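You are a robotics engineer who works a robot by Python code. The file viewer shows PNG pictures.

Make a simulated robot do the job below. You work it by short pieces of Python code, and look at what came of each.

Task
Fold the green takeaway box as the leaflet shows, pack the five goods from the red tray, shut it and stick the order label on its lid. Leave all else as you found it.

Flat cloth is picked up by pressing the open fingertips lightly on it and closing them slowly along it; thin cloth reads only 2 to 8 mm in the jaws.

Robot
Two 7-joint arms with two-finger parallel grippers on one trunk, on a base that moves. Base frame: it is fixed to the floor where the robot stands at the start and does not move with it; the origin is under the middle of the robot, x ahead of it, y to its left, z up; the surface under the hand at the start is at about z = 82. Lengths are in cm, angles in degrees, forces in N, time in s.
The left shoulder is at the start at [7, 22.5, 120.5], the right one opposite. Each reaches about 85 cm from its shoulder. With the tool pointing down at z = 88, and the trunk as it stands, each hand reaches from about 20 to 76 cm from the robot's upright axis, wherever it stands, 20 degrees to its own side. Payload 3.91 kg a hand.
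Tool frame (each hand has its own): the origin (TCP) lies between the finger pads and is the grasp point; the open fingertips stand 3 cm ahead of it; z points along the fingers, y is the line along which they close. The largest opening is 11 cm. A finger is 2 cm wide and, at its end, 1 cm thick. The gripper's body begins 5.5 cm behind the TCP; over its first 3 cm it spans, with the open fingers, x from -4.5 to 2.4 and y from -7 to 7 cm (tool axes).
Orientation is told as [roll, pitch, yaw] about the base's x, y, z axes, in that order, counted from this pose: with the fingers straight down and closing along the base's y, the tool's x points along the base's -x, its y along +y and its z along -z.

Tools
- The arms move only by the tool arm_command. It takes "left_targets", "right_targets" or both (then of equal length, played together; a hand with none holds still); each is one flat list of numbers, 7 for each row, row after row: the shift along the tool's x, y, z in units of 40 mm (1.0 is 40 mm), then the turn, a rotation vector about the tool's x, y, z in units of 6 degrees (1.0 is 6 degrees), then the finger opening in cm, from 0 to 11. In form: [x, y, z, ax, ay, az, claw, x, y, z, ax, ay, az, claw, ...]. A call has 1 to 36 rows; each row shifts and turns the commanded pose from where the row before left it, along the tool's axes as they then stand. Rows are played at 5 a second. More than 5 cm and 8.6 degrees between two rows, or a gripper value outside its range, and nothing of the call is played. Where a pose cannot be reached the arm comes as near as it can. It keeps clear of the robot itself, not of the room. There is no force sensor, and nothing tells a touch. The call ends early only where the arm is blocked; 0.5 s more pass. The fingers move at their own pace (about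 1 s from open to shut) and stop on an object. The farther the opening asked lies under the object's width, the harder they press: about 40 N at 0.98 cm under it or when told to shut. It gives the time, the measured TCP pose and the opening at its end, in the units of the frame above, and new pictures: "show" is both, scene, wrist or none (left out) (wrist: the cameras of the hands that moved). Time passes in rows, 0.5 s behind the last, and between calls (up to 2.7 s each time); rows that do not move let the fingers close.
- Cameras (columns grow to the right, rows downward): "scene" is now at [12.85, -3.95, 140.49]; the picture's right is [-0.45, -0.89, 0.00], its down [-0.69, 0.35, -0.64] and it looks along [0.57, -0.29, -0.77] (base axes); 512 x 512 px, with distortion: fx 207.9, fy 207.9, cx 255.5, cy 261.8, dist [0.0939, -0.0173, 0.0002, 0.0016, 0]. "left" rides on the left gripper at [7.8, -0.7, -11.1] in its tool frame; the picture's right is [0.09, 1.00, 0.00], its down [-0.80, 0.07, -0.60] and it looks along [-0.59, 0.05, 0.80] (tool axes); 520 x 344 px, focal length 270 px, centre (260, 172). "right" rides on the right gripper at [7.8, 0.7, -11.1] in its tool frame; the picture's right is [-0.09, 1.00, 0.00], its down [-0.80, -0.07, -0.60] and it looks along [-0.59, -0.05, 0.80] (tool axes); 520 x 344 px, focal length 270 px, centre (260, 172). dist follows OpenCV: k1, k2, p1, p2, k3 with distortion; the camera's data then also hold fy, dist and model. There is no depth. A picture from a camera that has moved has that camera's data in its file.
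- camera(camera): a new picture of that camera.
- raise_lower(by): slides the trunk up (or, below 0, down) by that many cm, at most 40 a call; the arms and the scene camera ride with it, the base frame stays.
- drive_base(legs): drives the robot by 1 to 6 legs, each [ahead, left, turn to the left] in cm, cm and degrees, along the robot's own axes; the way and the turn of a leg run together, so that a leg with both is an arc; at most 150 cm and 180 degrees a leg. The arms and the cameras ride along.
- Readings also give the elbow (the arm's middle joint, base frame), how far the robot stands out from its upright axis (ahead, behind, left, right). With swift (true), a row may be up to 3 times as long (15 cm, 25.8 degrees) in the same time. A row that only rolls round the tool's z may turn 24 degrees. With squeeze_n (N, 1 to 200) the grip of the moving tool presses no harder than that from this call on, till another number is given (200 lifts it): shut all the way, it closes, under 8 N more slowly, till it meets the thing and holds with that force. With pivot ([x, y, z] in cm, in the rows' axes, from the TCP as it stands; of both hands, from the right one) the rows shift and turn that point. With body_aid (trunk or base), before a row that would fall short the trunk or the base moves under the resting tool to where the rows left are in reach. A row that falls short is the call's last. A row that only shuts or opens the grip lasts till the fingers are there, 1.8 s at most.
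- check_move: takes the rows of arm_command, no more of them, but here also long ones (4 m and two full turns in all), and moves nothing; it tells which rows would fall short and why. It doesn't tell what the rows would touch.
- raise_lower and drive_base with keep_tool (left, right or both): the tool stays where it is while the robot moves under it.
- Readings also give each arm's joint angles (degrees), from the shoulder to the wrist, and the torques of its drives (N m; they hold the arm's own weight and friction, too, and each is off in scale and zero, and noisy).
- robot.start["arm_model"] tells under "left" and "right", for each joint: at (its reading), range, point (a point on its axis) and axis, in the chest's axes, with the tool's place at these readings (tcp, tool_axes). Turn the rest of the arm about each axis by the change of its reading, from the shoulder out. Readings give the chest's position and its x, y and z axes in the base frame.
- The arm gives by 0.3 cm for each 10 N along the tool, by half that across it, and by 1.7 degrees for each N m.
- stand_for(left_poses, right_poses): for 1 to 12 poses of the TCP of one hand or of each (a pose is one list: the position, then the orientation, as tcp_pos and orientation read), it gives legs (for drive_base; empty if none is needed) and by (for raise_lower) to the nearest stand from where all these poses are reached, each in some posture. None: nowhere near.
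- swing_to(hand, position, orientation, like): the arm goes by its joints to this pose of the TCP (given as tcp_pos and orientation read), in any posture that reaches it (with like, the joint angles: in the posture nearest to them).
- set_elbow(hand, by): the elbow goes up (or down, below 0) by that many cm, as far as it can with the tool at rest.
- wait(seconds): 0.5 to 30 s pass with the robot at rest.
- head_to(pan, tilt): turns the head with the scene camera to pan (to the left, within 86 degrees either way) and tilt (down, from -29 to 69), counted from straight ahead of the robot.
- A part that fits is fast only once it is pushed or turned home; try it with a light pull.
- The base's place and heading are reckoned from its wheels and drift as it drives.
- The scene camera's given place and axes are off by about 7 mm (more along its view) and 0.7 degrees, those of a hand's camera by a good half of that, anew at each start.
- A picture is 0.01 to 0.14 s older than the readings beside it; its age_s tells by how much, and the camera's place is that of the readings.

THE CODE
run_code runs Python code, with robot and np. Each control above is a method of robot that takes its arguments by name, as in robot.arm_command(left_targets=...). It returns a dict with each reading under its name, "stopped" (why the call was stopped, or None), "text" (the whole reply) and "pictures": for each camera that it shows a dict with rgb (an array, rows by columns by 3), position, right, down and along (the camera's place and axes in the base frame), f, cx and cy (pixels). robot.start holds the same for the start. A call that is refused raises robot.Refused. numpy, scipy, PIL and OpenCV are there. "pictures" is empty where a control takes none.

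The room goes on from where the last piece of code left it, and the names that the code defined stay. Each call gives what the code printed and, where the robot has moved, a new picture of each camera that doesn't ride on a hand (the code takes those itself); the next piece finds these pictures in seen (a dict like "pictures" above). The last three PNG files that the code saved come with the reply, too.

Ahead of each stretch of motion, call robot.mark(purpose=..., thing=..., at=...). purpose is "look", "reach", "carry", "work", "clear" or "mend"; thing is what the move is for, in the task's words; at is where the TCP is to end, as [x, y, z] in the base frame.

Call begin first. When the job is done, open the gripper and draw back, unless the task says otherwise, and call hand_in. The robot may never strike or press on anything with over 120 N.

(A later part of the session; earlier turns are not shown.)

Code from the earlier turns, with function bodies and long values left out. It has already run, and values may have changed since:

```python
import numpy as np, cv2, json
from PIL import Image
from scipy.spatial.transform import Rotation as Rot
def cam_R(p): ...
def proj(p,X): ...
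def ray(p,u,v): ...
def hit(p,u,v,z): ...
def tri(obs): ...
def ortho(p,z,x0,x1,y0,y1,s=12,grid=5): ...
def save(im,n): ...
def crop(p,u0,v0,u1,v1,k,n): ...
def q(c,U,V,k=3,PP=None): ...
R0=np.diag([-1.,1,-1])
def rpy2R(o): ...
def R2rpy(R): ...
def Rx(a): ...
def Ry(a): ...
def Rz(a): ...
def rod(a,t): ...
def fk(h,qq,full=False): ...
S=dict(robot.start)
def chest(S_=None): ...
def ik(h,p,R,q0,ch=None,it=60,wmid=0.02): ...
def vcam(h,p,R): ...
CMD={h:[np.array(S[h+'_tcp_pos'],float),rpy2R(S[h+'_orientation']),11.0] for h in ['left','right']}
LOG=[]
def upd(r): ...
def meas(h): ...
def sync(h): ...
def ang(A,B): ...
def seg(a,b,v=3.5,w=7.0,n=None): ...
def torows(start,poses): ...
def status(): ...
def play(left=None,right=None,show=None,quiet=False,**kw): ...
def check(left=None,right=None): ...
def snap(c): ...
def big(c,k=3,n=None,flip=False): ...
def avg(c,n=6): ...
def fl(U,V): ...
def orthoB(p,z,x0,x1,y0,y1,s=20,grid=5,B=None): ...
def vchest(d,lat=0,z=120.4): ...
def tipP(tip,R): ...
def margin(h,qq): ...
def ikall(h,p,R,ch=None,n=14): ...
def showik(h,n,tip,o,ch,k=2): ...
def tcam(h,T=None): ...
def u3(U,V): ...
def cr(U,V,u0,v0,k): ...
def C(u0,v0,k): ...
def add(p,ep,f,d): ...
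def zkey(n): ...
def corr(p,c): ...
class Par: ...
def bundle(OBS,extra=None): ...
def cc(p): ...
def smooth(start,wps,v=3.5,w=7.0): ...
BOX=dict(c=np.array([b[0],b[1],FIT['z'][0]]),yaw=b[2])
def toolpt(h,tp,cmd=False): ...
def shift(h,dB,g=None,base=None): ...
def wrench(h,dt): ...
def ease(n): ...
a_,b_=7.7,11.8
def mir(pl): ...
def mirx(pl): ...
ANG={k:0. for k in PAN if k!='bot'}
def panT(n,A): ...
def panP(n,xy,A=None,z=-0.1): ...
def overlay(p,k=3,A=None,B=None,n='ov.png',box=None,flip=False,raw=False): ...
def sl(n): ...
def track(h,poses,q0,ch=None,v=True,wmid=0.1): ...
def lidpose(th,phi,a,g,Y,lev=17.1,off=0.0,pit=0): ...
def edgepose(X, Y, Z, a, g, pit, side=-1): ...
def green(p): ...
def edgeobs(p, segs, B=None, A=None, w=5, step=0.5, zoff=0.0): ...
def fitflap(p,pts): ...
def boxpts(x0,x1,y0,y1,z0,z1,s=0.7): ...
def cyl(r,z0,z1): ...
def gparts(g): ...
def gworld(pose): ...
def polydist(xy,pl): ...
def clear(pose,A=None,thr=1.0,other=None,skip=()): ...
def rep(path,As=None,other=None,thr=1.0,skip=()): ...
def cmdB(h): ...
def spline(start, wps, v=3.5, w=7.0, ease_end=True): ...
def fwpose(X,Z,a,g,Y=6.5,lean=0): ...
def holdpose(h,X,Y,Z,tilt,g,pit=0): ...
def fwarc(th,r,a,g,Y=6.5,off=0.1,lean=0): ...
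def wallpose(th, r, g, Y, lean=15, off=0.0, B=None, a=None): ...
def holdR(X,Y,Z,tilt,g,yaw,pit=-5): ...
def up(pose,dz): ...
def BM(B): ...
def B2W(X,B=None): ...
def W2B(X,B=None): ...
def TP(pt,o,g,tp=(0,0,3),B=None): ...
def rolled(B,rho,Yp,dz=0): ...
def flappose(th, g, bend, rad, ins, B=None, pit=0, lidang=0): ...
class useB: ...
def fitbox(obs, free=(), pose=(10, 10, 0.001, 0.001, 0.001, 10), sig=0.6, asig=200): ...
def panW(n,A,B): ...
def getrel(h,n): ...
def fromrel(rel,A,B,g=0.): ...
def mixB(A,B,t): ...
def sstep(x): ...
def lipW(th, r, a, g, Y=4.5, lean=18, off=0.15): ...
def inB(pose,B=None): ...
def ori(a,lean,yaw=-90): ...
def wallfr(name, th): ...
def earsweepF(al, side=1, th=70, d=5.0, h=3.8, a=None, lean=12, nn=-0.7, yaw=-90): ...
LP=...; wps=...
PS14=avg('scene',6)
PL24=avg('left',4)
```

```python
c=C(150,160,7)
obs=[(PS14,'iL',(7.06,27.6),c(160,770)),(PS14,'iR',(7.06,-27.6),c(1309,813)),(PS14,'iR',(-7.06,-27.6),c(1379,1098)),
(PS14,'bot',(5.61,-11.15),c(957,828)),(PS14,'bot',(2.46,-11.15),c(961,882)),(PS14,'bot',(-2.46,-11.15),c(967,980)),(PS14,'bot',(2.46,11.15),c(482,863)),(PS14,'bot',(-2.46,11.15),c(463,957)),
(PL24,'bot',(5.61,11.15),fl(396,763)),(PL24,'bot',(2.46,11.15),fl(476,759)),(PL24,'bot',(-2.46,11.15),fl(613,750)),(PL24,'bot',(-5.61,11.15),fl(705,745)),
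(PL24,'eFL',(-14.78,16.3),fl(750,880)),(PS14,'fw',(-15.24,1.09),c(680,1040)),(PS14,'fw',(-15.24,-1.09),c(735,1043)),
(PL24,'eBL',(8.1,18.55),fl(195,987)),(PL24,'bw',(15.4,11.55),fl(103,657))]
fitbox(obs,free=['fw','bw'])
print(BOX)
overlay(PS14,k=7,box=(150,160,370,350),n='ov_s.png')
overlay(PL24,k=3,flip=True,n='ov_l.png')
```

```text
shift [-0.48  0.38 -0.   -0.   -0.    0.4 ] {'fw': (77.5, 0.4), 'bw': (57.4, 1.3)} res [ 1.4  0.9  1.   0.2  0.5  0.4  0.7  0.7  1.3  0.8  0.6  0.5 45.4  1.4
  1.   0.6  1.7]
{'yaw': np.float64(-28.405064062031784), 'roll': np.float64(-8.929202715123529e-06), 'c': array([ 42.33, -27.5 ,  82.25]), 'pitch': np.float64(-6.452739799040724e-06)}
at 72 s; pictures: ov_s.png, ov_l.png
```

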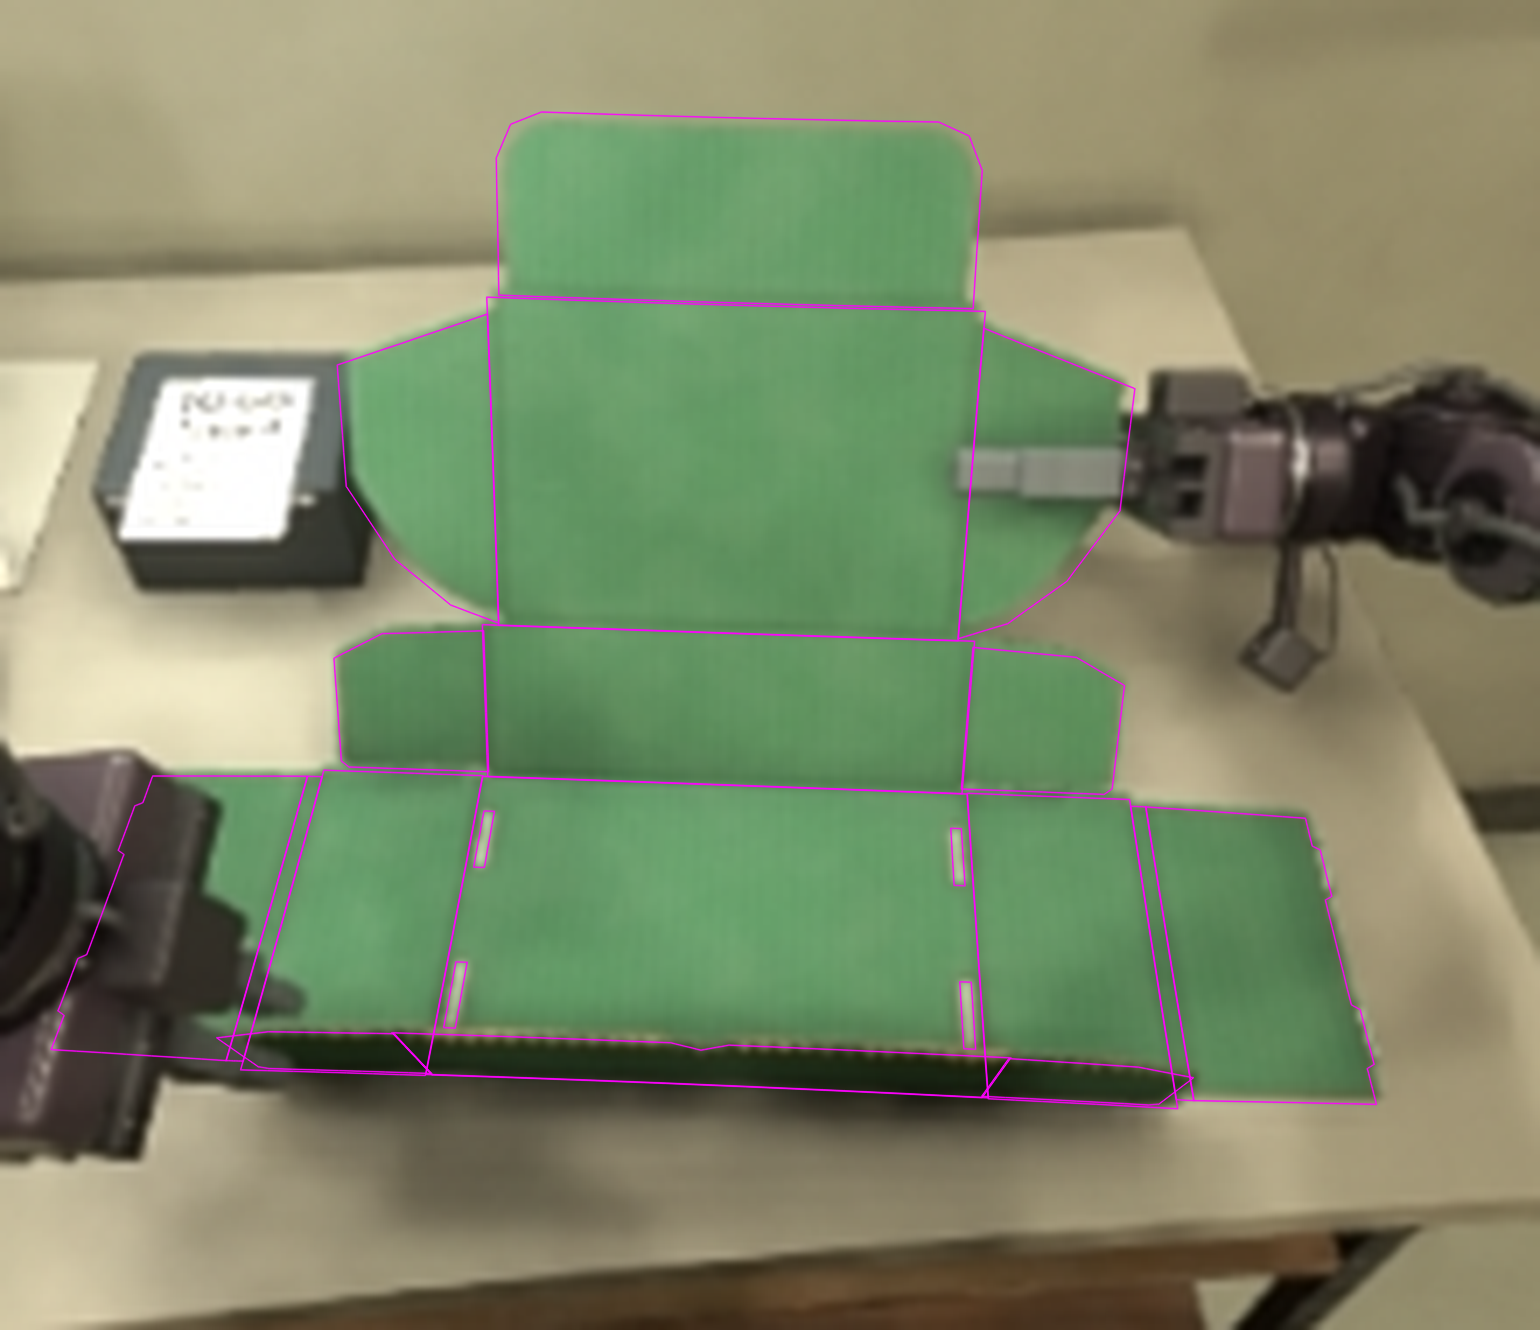

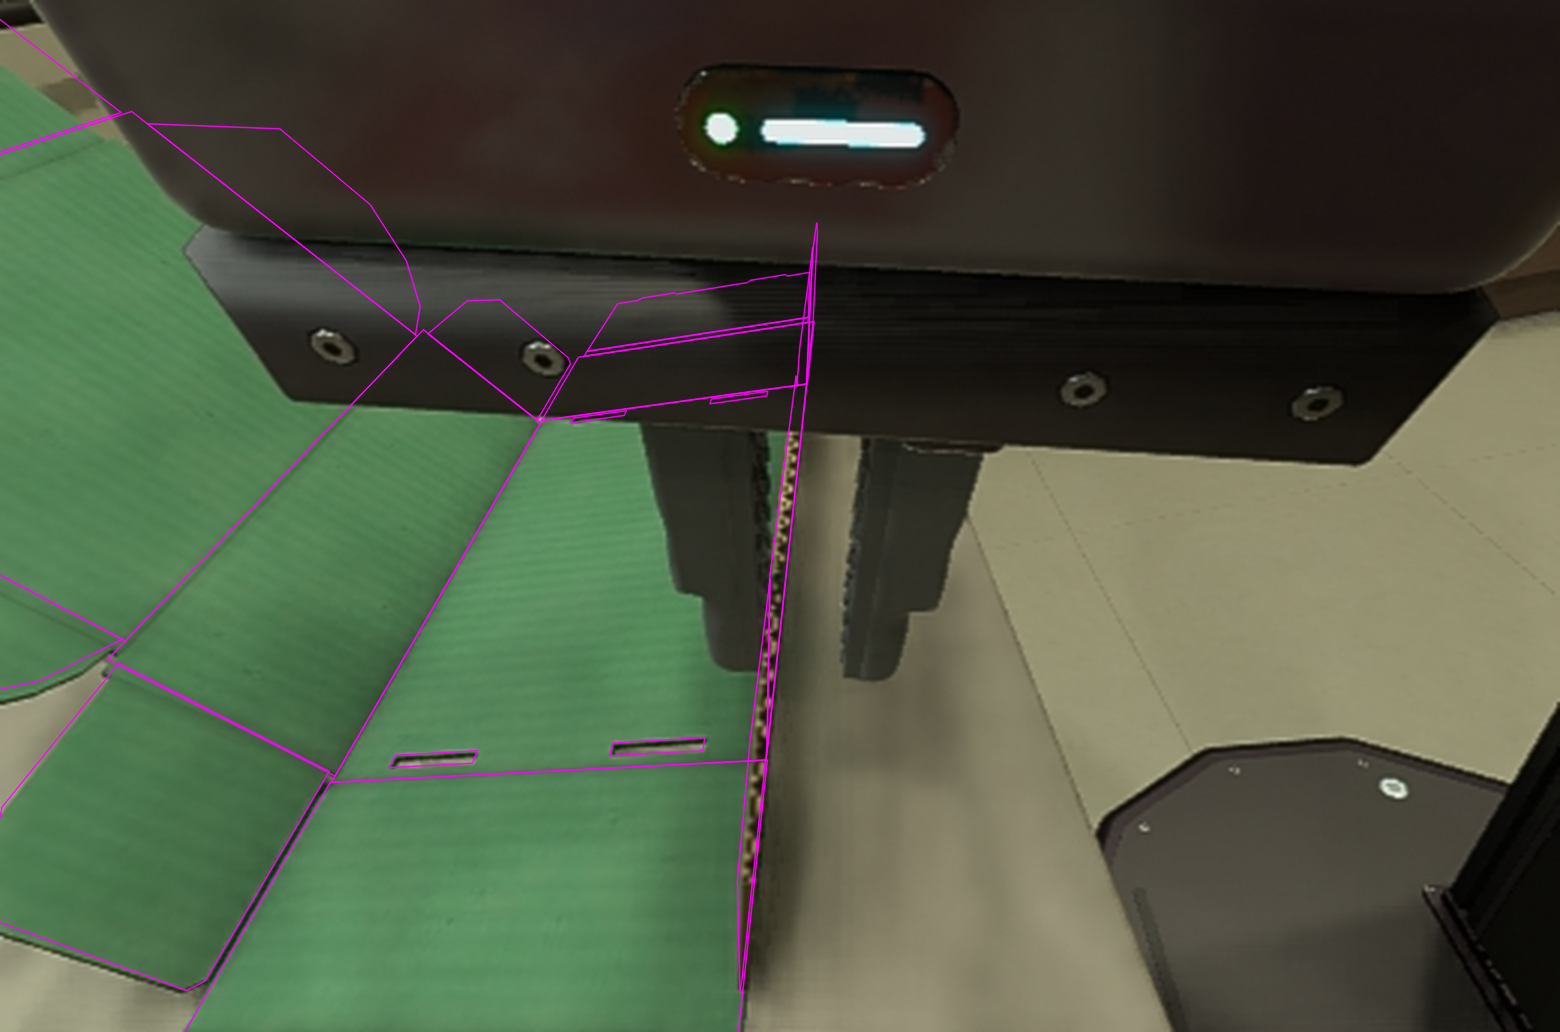

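```python
ANG['fw']=76; ANG['bw']=55.5
def leadgrip(path,k=1):
    g=[p[2] for p in path]; g=g[k:]+[g[-1]]*k
    return [[p[0],p[1],x] for p,x in zip(path,g)]
kw=dict(th=76,lean=14,nn=-0.55)
s0=earsweepF(-12,**kw)
app=spline(CMD['left'],[TP([-12.0,17.0,6.8],ori(13,14.5),0.3,(0,0,3.05)),s0],v=2.6,ease_end=False)
als=[0,14,29,45,61,77,93,109,124,138]
sw=[earsweepF(x,**kw) for x in als]
e=sw[-1]; e1=[e[0]+BM(BOX)@[0,-0.4,0],e[1],2.6]; e2=[e[0]+BM(BOX)@[0,-0.55,0],e[1],1.2]
LP=leadgrip(app+sw+[e1,e2])
for p in LP: print(W2B(p[0]+p[1]@[0,0,3.05]),round(p[2],1))
rep(app+sw,[{}]*len(app)+[{'eFL':x} for x in als],other=CMD['right'],thr=0.6)
check(left=LP)
```

```text
[-11.95  16.79   7.35] 0.1
[-11.77  17.23   5.38] 0.0
[-10.61  17.37   3.09] 0.0
[-9.6  17.5   3.34] 0.8
[-8.79 17.38  3.55] 2.0
[-8.19 16.93  3.69] 3.1
[-7.65 16.11  3.83] 4.0
[-7.22 15.02  3.94] 4.9
[-6.79 13.73  4.04] 5.4
[-6.54 12.35  4.11] 5.3
[-6.58 10.98  4.1 ] 4.8
[-6.85  9.8   4.03] 4.0
[-7.22  8.86  3.94] 2.6
[-7.22  8.46  3.94] 1.2
[-7.22  8.31  3.94] 1.2
  2 f+/eFL 0.5
  3 f+/eFL 0.0
  4 f+/eFL 0.0
  5 f+/eFL 0.0
  6 f+/eFL 0.0
  7 f+/eFL 0.0
  8 f+/eFL -0.0
  9 f-/fw 0.5, f+/eFL 0.0, f-/eFL 0.5
  10 f-/fw 0.4, f+/eFL 0.0, f-/eFL 0.5
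  11 f-/fw 0.5, f+/eFL 0.0, f-/eFL 0.5
  12 f-/fw 0.5, f+/eFL 0.0
every row is in reach
at 72 s; pictures: scene
```

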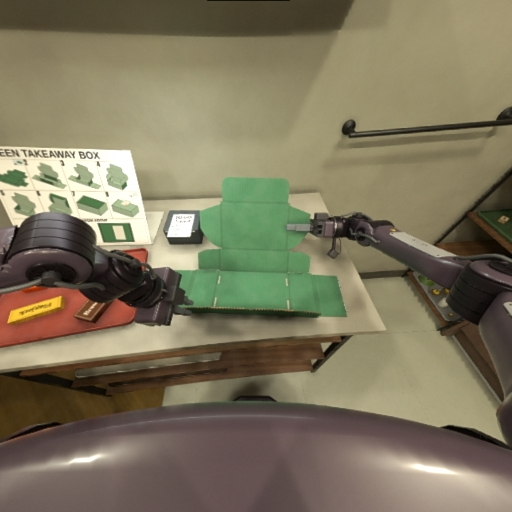

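```python
robot.mark(purpose='work',thing='left front ear of the green takeaway box (fold in)',at=[float(x) for x in LP[-1][0]])
play(left=LP,squeeze_n=8)
PS15=avg('scene',6); PL25=avg('left',4)
print(robot.camera(camera='left')['text'][:300])
ANG['eFL']=160
overlay(PS15,k=7,box=(150,160,370,350),n='ov_s.png')
overlay(PL25,k=3,flip=True,n='ov_l.png')
```

```text
left [ 39.63 -15.39  88.98] [  13.6  -12.8 -122. ] gap 3.61 err [-0.02  0.38 -0.08] 1.2 q [93.6, 50.0, -108.1, 128.8, -59.6, -16.5, 69.6]
right [ 51.25 -47.72  94.6 ] [ 87.9 -55.4 -24.1] gap 0.22 err [ 0.15 -0.6   0.36] 1.5 q [66.7, 34.0, -89.4, 45.5, -8.4, 78.3, 93.2]
taken
at 76 s; pictures: scene, ov_s.png, ov_l.png
```

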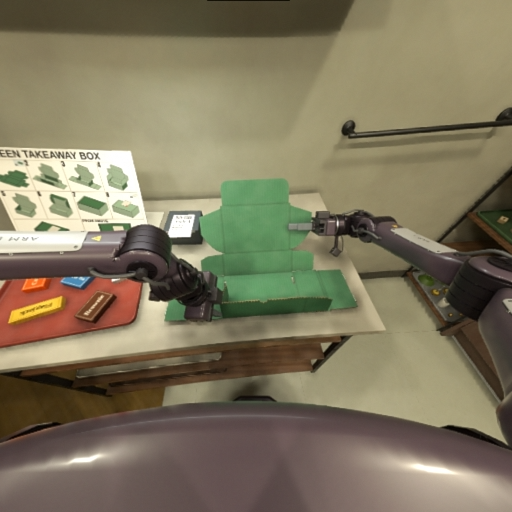

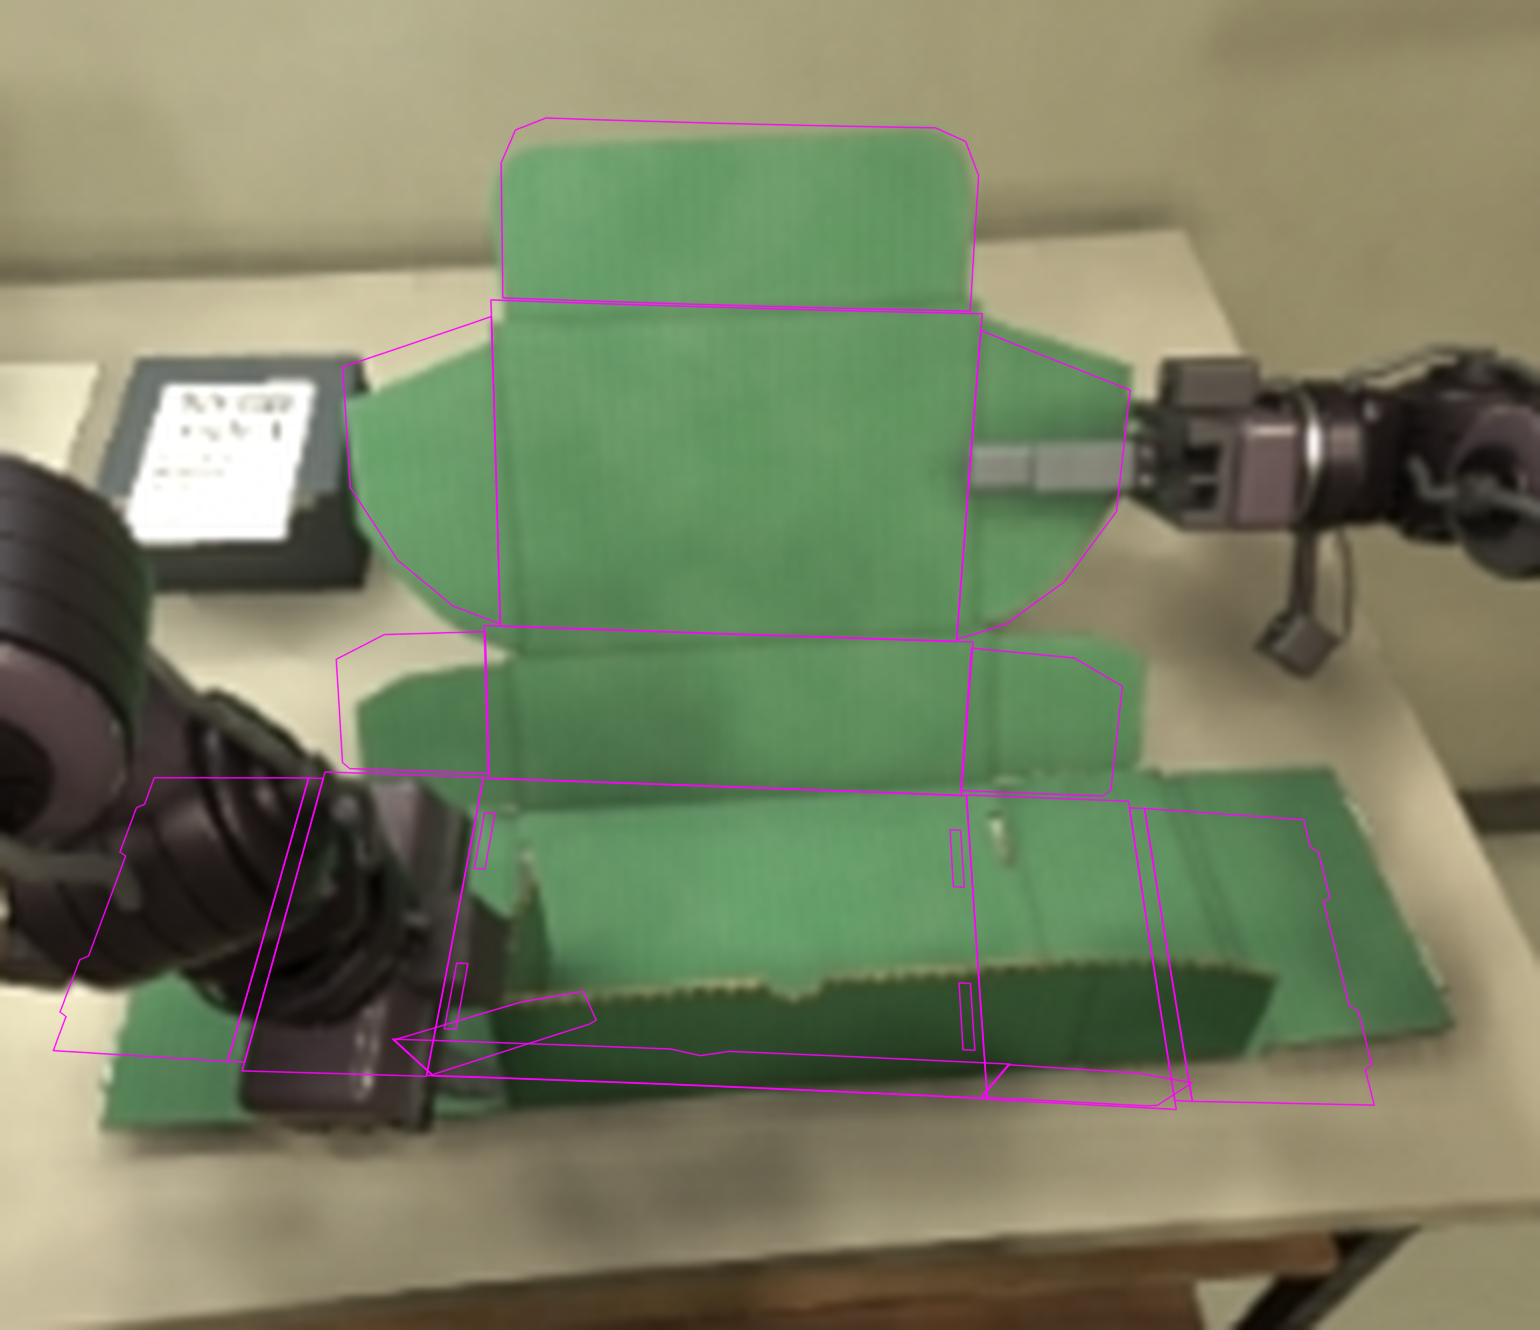

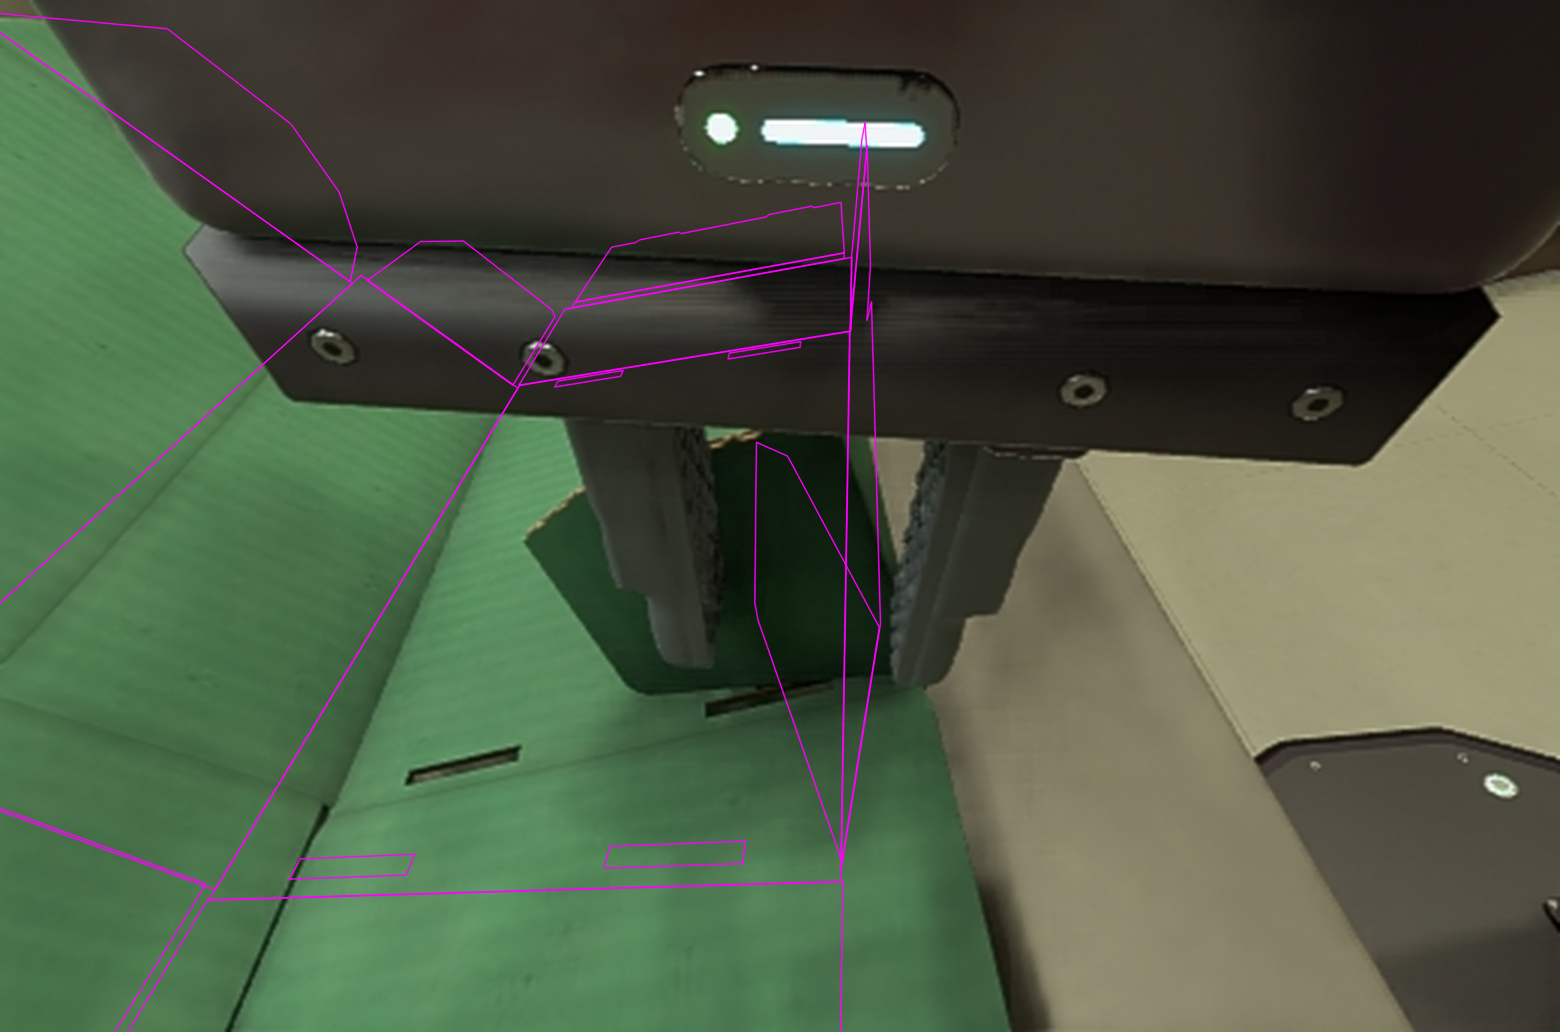

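```python
c=C(150,160,7)
B_pre=dict(BOX)
ANG['eFL']=100; ANG['fw']=85
obs=[(PS15,'iL',(-7.06,27.6),c(103,1128)),(PS15,'iR',(7.06,-27.6),c(1333,768)),(PS15,'iR',(-7.06,-27.6),c(1452,1024)),
(PS15,'bot',(5.61,-11.15),c(995,815)),(PS15,'bot',(2.46,-11.15),c(1009,865)),
(PL25,'bot',(5.61,11.15),fl(407,779)),(PL25,'bot',(2.46,11.15),fl(519,752)),(PL25,'bot',(-2.46,11.15),fl(707,711)),(PL25,'bot',(-5.61,11.15),fl(833,683)),
(PL25,'eFL',(-13.48,18.65),fl(526,540)),(PL25,'eFL',(-8.1,18.55),fl(636,692)),(PS15,'fw',(-15.24,1.09),c(763,983)),(PS15,'fw',(-15.24,-1.09),c(823,980)),
(PS15,'eFR',(-13.48,-18.65),c(1276,977)),(PS15,'eFL',(-13.48,18.65),c(527,845)),
(PS15,'eBL',(13.48,18.65),c(358,706)),(PS15,'eBR',(13.48,-18.65),c(1146,657)),(PS15,'bw',(15.4,11.2),c(515,657)),(PS15,'dL',(27.05,17.5),c(345,402)),(PS15,'dR',(27.05,-17.5),c(1132,367))]
fitbox(obs,free=['fw','bw','eFL','lid'],pose=(10,10,3,10,10,20))
print(BOX)
overlay(PS15,k=7,box=(150,160,370,350),n='ov_s.png')
overlay(PL25,k=3,flip=True,n='ov_l.png')
PR24=avg('right',4); overlay(PR24,k=3,flip=True,n='ov_r.png')
for h in ['left','right']: print(LOG[-2][h+'_joint torques'],LOG[-1][h+'_joint torques'])
```

```text
shift [-0.74 -2.72  0.84 -0.66  4.8   6.9 ] {'fw': (90.9, 0.5), 'bw': (55.4, 3.7), 'eFL': (99.9, 0.6), 'lid': (4.6, 6.7)} res [0.9 0.5 1.3 0.4 0.7 0.4 0.6 1.  1.  0.2 0.6 0.9 0.6 0.5 5.6 0.5 0.4 0.3
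 1.4 0.7]
{'yaw': np.float64(-21.50788713858236), 'roll': np.float64(-0.6590303379021019), 'c': array([ 40.39, -29.54,  83.09]), 'pitch': np.float64(4.796600217548472)}
[8.47, -2.72, 8.42, -0.38, 0.57, 0.1, 0.02] [14.69, -2.85, 13.57, -1.2, 4.14, -1.1, 0.07]
[20.81, 3.31, 6.7, 0.96, 1.33, 0.03, -0.18] [14.53, -3.44, 3.8, 4.43, 0.11, 0.49, 0.08]
at 78 s; pictures: ov_s.png, ov_l.png, ov_r.png
```

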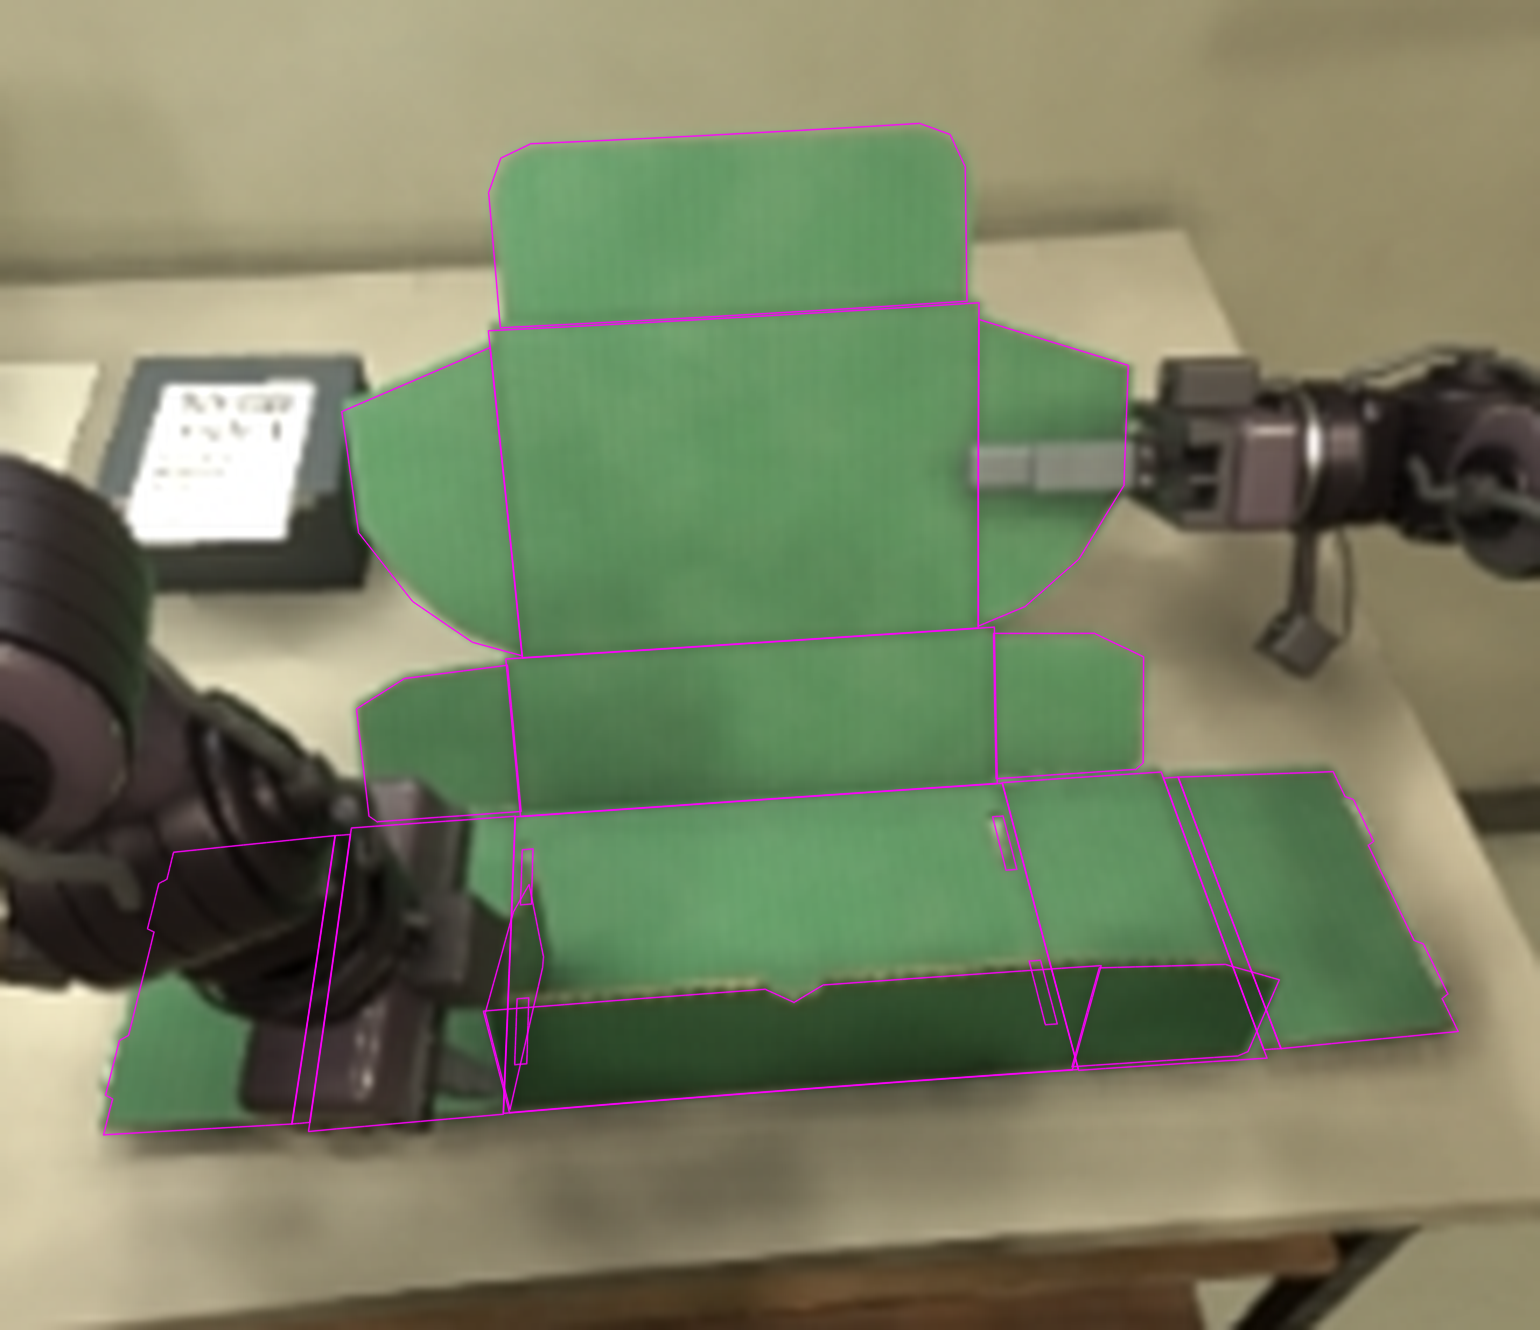

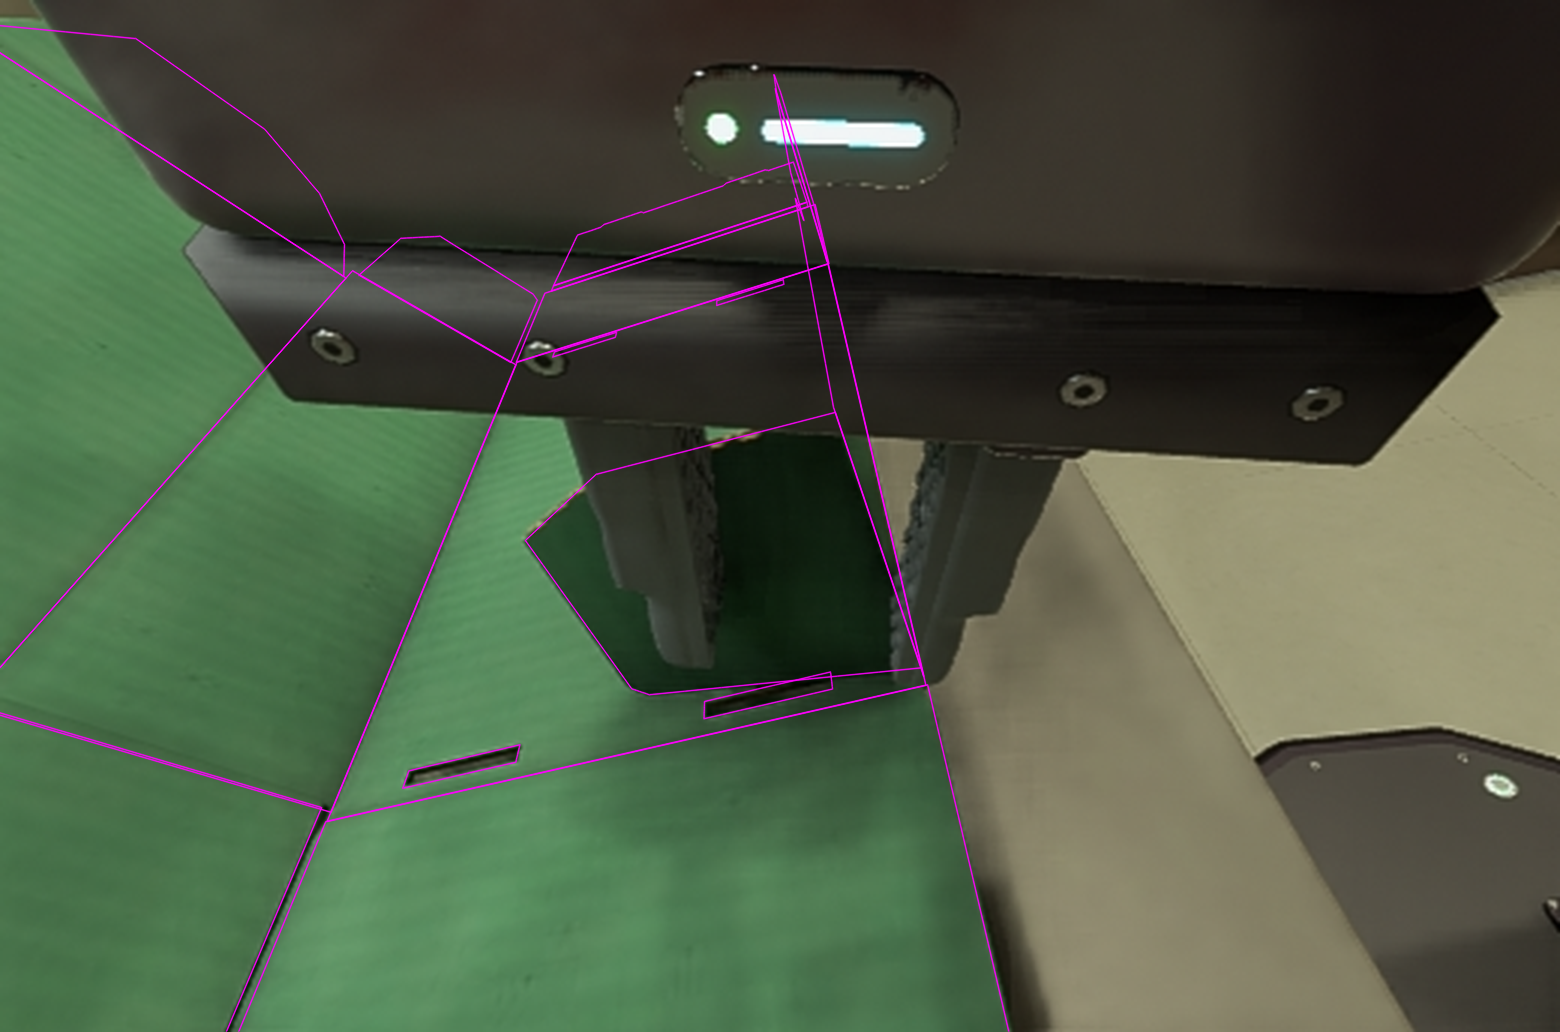

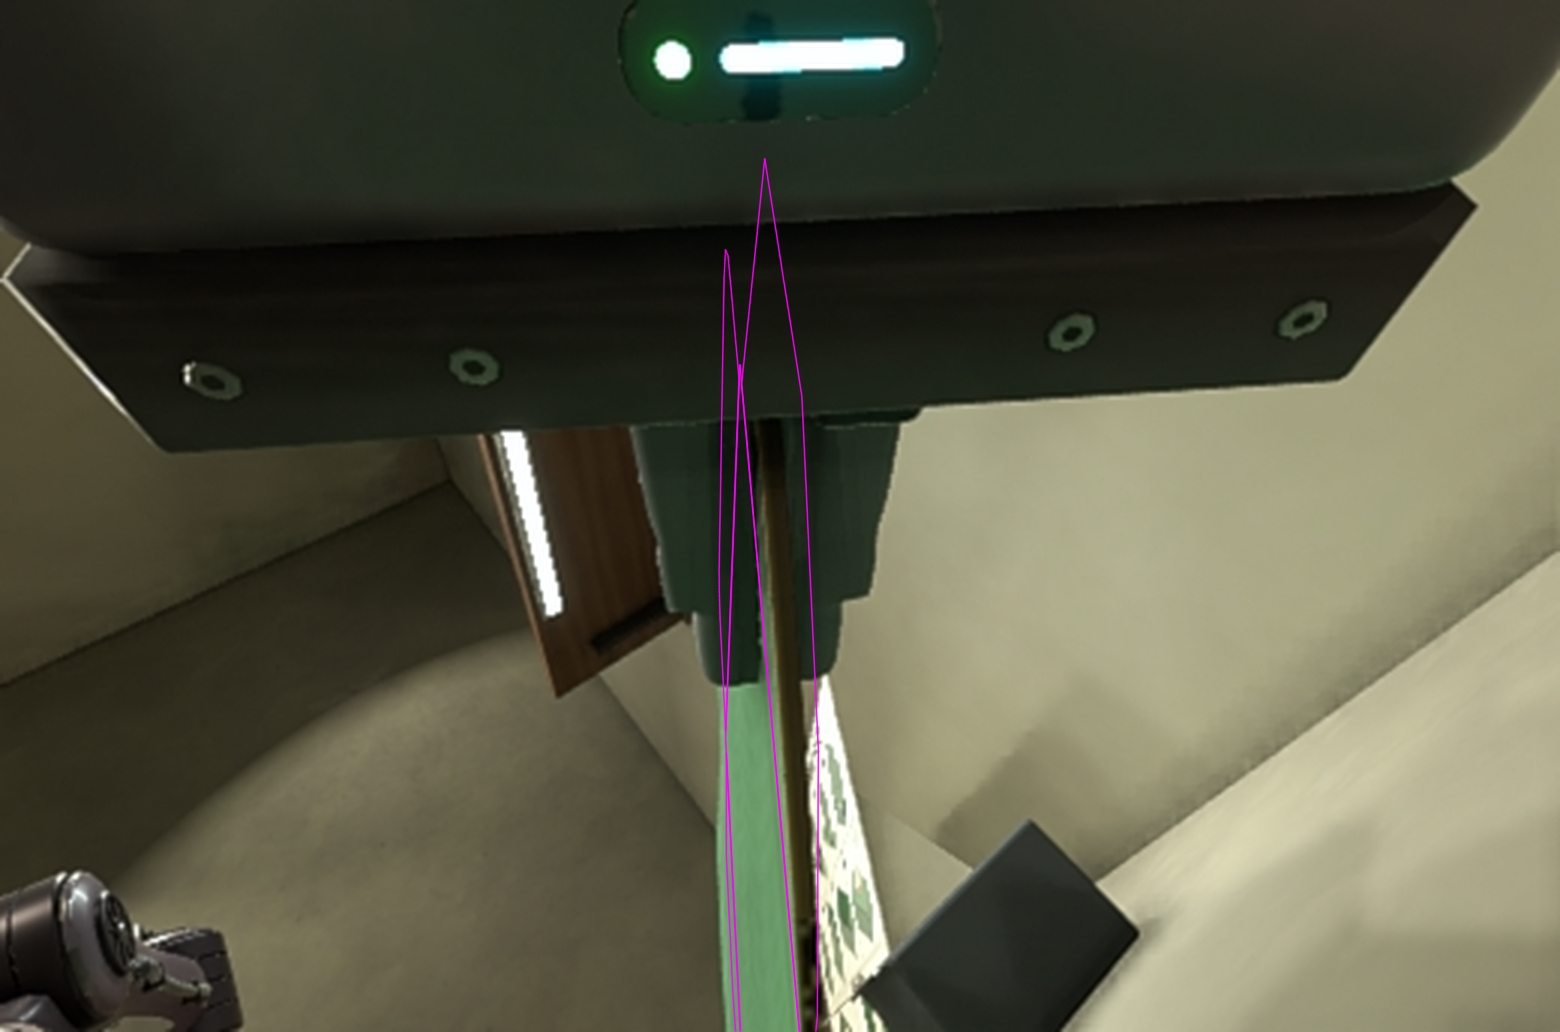

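```python
p,R=meas('left'); g=S['left_finger_gap']
Rf,tf=panW('fw',ANG,BOX); Re,te=panW('eFL',ANG,BOX)
for s,nm in ((1,'far'),(-1,'near')):
    for z in (3.05,0,-2):
        for x in (-1,):
            for y in (0,0.9 if z>1 else 1.5):
                X=p+R@np.array([x,s*(g/2+y),z]); w=Rf.T@(X-tf); e=Re.T@(X-te)
                print(nm,z,y,'wall h,Y,n',np.array([-w[0]-7.7,w[1],w[2]+0.1]),' ear h,d,n',np.array([-e[0]-7.7,e[1]-11.5,e[2]+0.1]))
for h in ['left','right']:
    p,R=meas(h); print(h,BM(B_pre).T@(p-CMD[h][0]), np.degrees(Rot.from_matrix(BM(B_pre).T@R@CMD[h][1].T@BM(B_pre)).as_rotvec()))
print(getrel('right','lid'))
p,R=meas('right'); Rl,tl=panW('lid',ANG,BOX); print(Rl.T@(p+R@[0,0,3.05]-tl), Rl.T@R)
overlay(PL25,k=3,flip=True,n='ov_l.png',raw=True)
im=PL25['rgb'][::-1,::-1][130:260,160:370].astype(float); im=(255*(im/255)**0.55).astype(np.uint8)
save(np.array(Image.fromarray(im).resize((210*7,130*7),Image.LANCZOS)),'z.png')
```

```text
far 3.05 0 wall h,Y,n [ 3.59 10.88  3.6 ]  ear h,d,n [ 3.59  3.65 -0.01]
far 3.05 0.9 wall h,Y,n [ 3.89 10.76  4.44]  ear h,d,n [ 3.89  4.5  -0.04]
far 0 0 wall h,Y,n [ 6.42 11.62  2.73]  ear h,d,n [ 6.42  2.66 -0.59]
far 0 1.5 wall h,Y,n [ 6.91 11.43  4.13]  ear h,d,n [ 6.91  4.08 -0.64]
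far -2 0 wall h,Y,n [ 8.27 12.11  2.15]  ear h,d,n [ 8.27  2.02 -0.97]
far -2 1.5 wall h,Y,n [ 8.76 11.92  3.56]  ear h,d,n [ 8.76  3.44 -1.03]
near 3.05 0 wall h,Y,n [ 2.43 11.34  0.21]  ear h,d,n [2.43 0.24 0.12]
near 3.05 0.9 wall h,Y,n [ 2.14 11.46 -0.63]  ear h,d,n [ 2.14 -0.61  0.15]
near 0 0 wall h,Y,n [ 5.25 12.09 -0.66]  ear h,d,n [ 5.25 -0.75 -0.46]
near 0 1.5 wall h,Y,n [ 4.77 12.28 -2.06]  ear h,d,n [ 4.77 -2.17 -0.41]
near -2 0 wall h,Y,n [ 7.11 12.57 -1.23]  ear h,d,n [ 7.11 -1.4  -0.84]
near -2 1.5 wall h,Y,n [ 6.62 12.77 -2.64]  ear h,d,n [ 6.62 -2.82 -0.79]
left [-0.2   0.32 -0.08] [ 0.82  0.74 -0.33]
right [ 0.42 -0.46  0.36] [-1.17 -0.66  0.69]
('lid', array([ 22.37, -12.55,   0.04]), array([[-1.  ,  0.01,  0.06],
       [ 0.06,  0.06,  1.  ],
       [ 0.01,  1.  , -0.07]]))
[ 22.97 -10.03  -0.26] [[-1.   -0.    0.04]
 [ 0.04  0.07  1.  ]
 [-0.    1.   -0.07]]
at 78 s; pictures: ov_l.png, z.png
```

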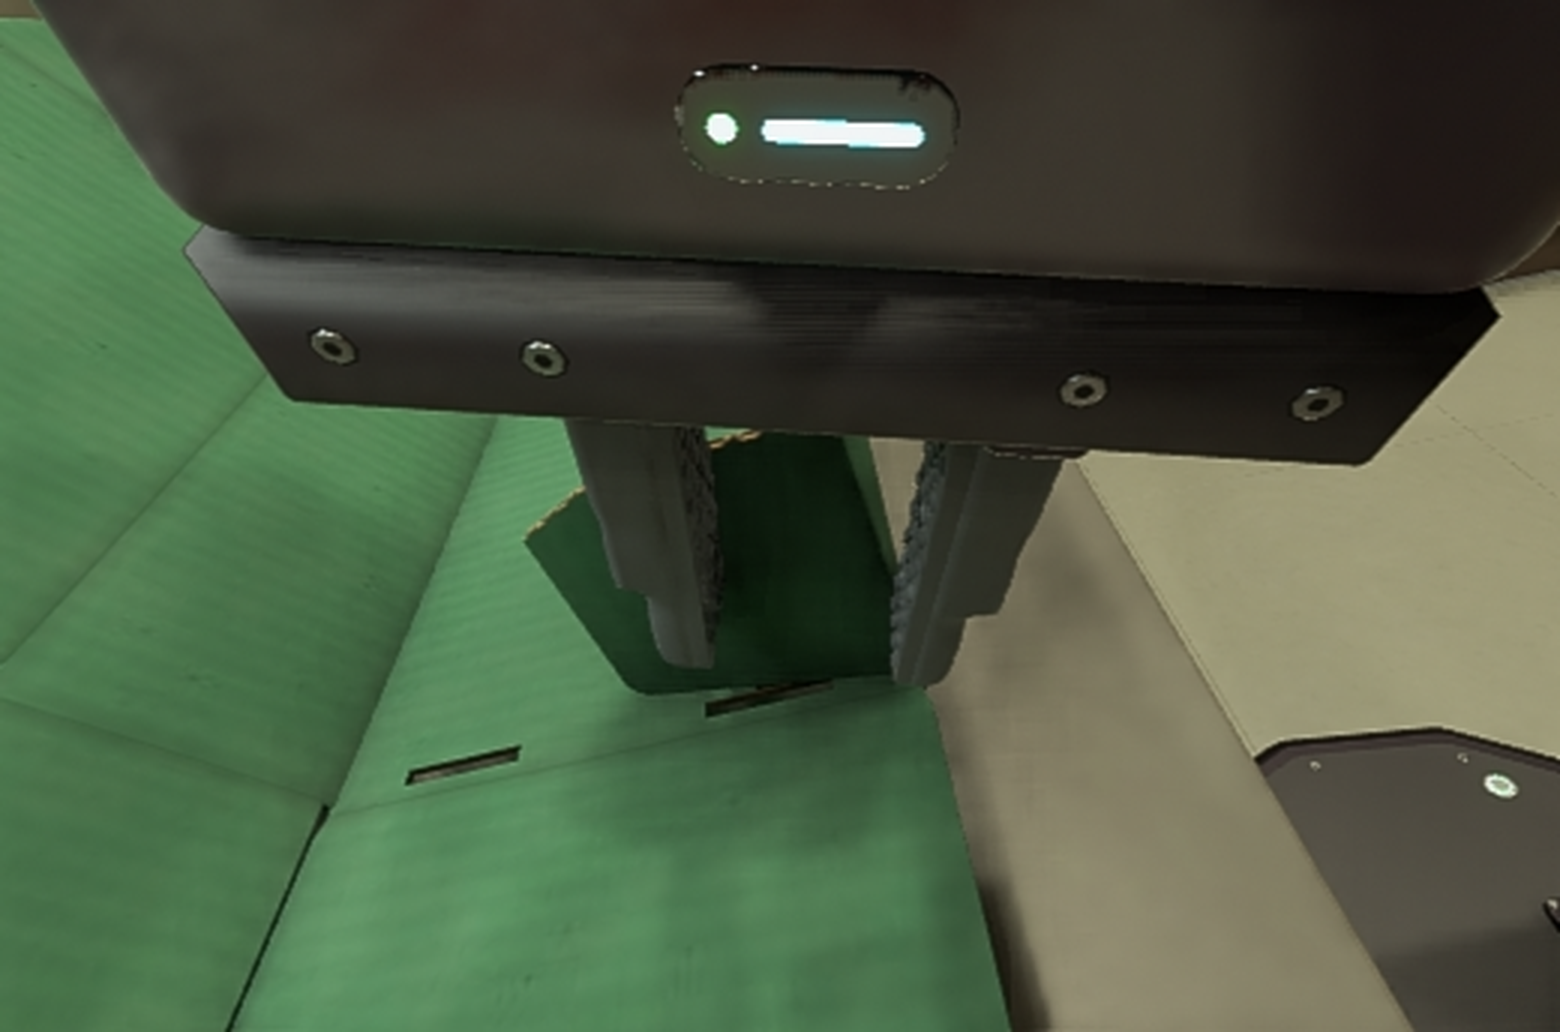

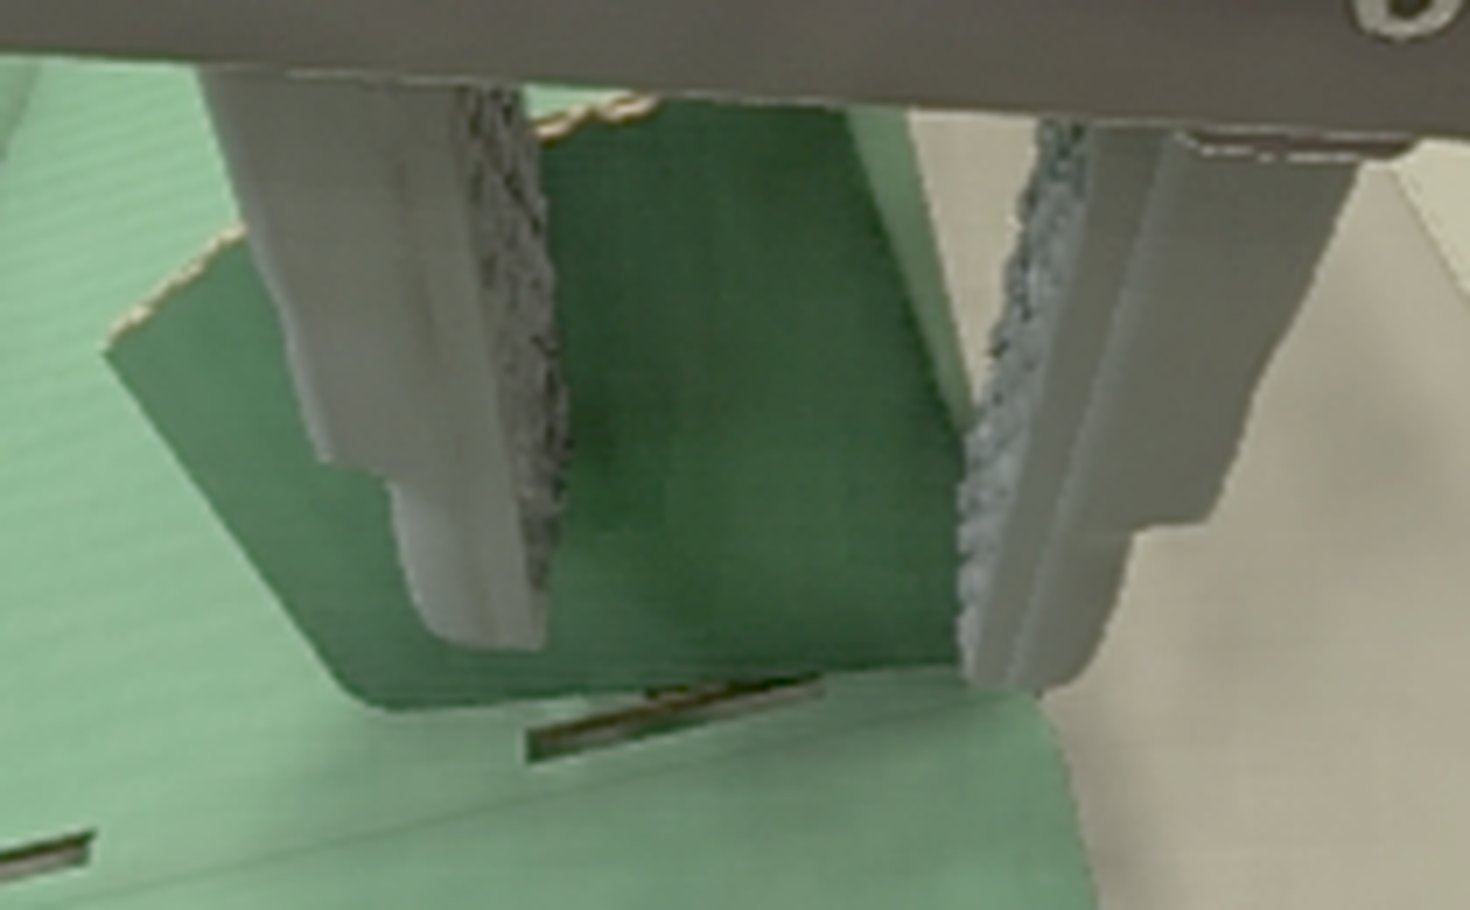

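```python
b=CMD['left']; M=BM(B_pre)
LP=[[b[0]+M@np.array(d),b[1],g] for d,g in (([0,0.8,0],4.2),([-0.1,1.6,-0.1],5.4),([-0.3,2.2,-0.2],6.4),([-0.4,2.4,-0.2],6.4))]
robot.mark(purpose='mend',thing='left front ear of the green takeaway box (free the finger from the corner)',at=[float(x) for x in LP[-1][0]])
play(left=LP,squeeze_n=20)
PS16=avg('scene',6); PL26=avg('left',4)
overlay(PS16,k=7,box=(150,160,370,350),n='ov_s.png')
overlay(PL26,k=3,flip=True,n='ov_l.png')
```

```text
left [ 40.45 -13.52  88.69] [  14.4  -13.4 -121.5] gap 6.43 err [ 0.01 -0.05 -0.17] 0.4 q [93.1, 55.6, -108.6, 130.2, -57.9, -17.0, 65.2]
right [ 51.2  -47.2   94.32] [ 90.  -54.6 -26.2] gap 0.24 err [ 0.1  -0.08  0.08] 0.4 q [65.2, 34.2, -87.7, 46.6, -8.4, 77.4, 93.5]
at 79 s; pictures: scene, ov_s.png, ov_l.png
```

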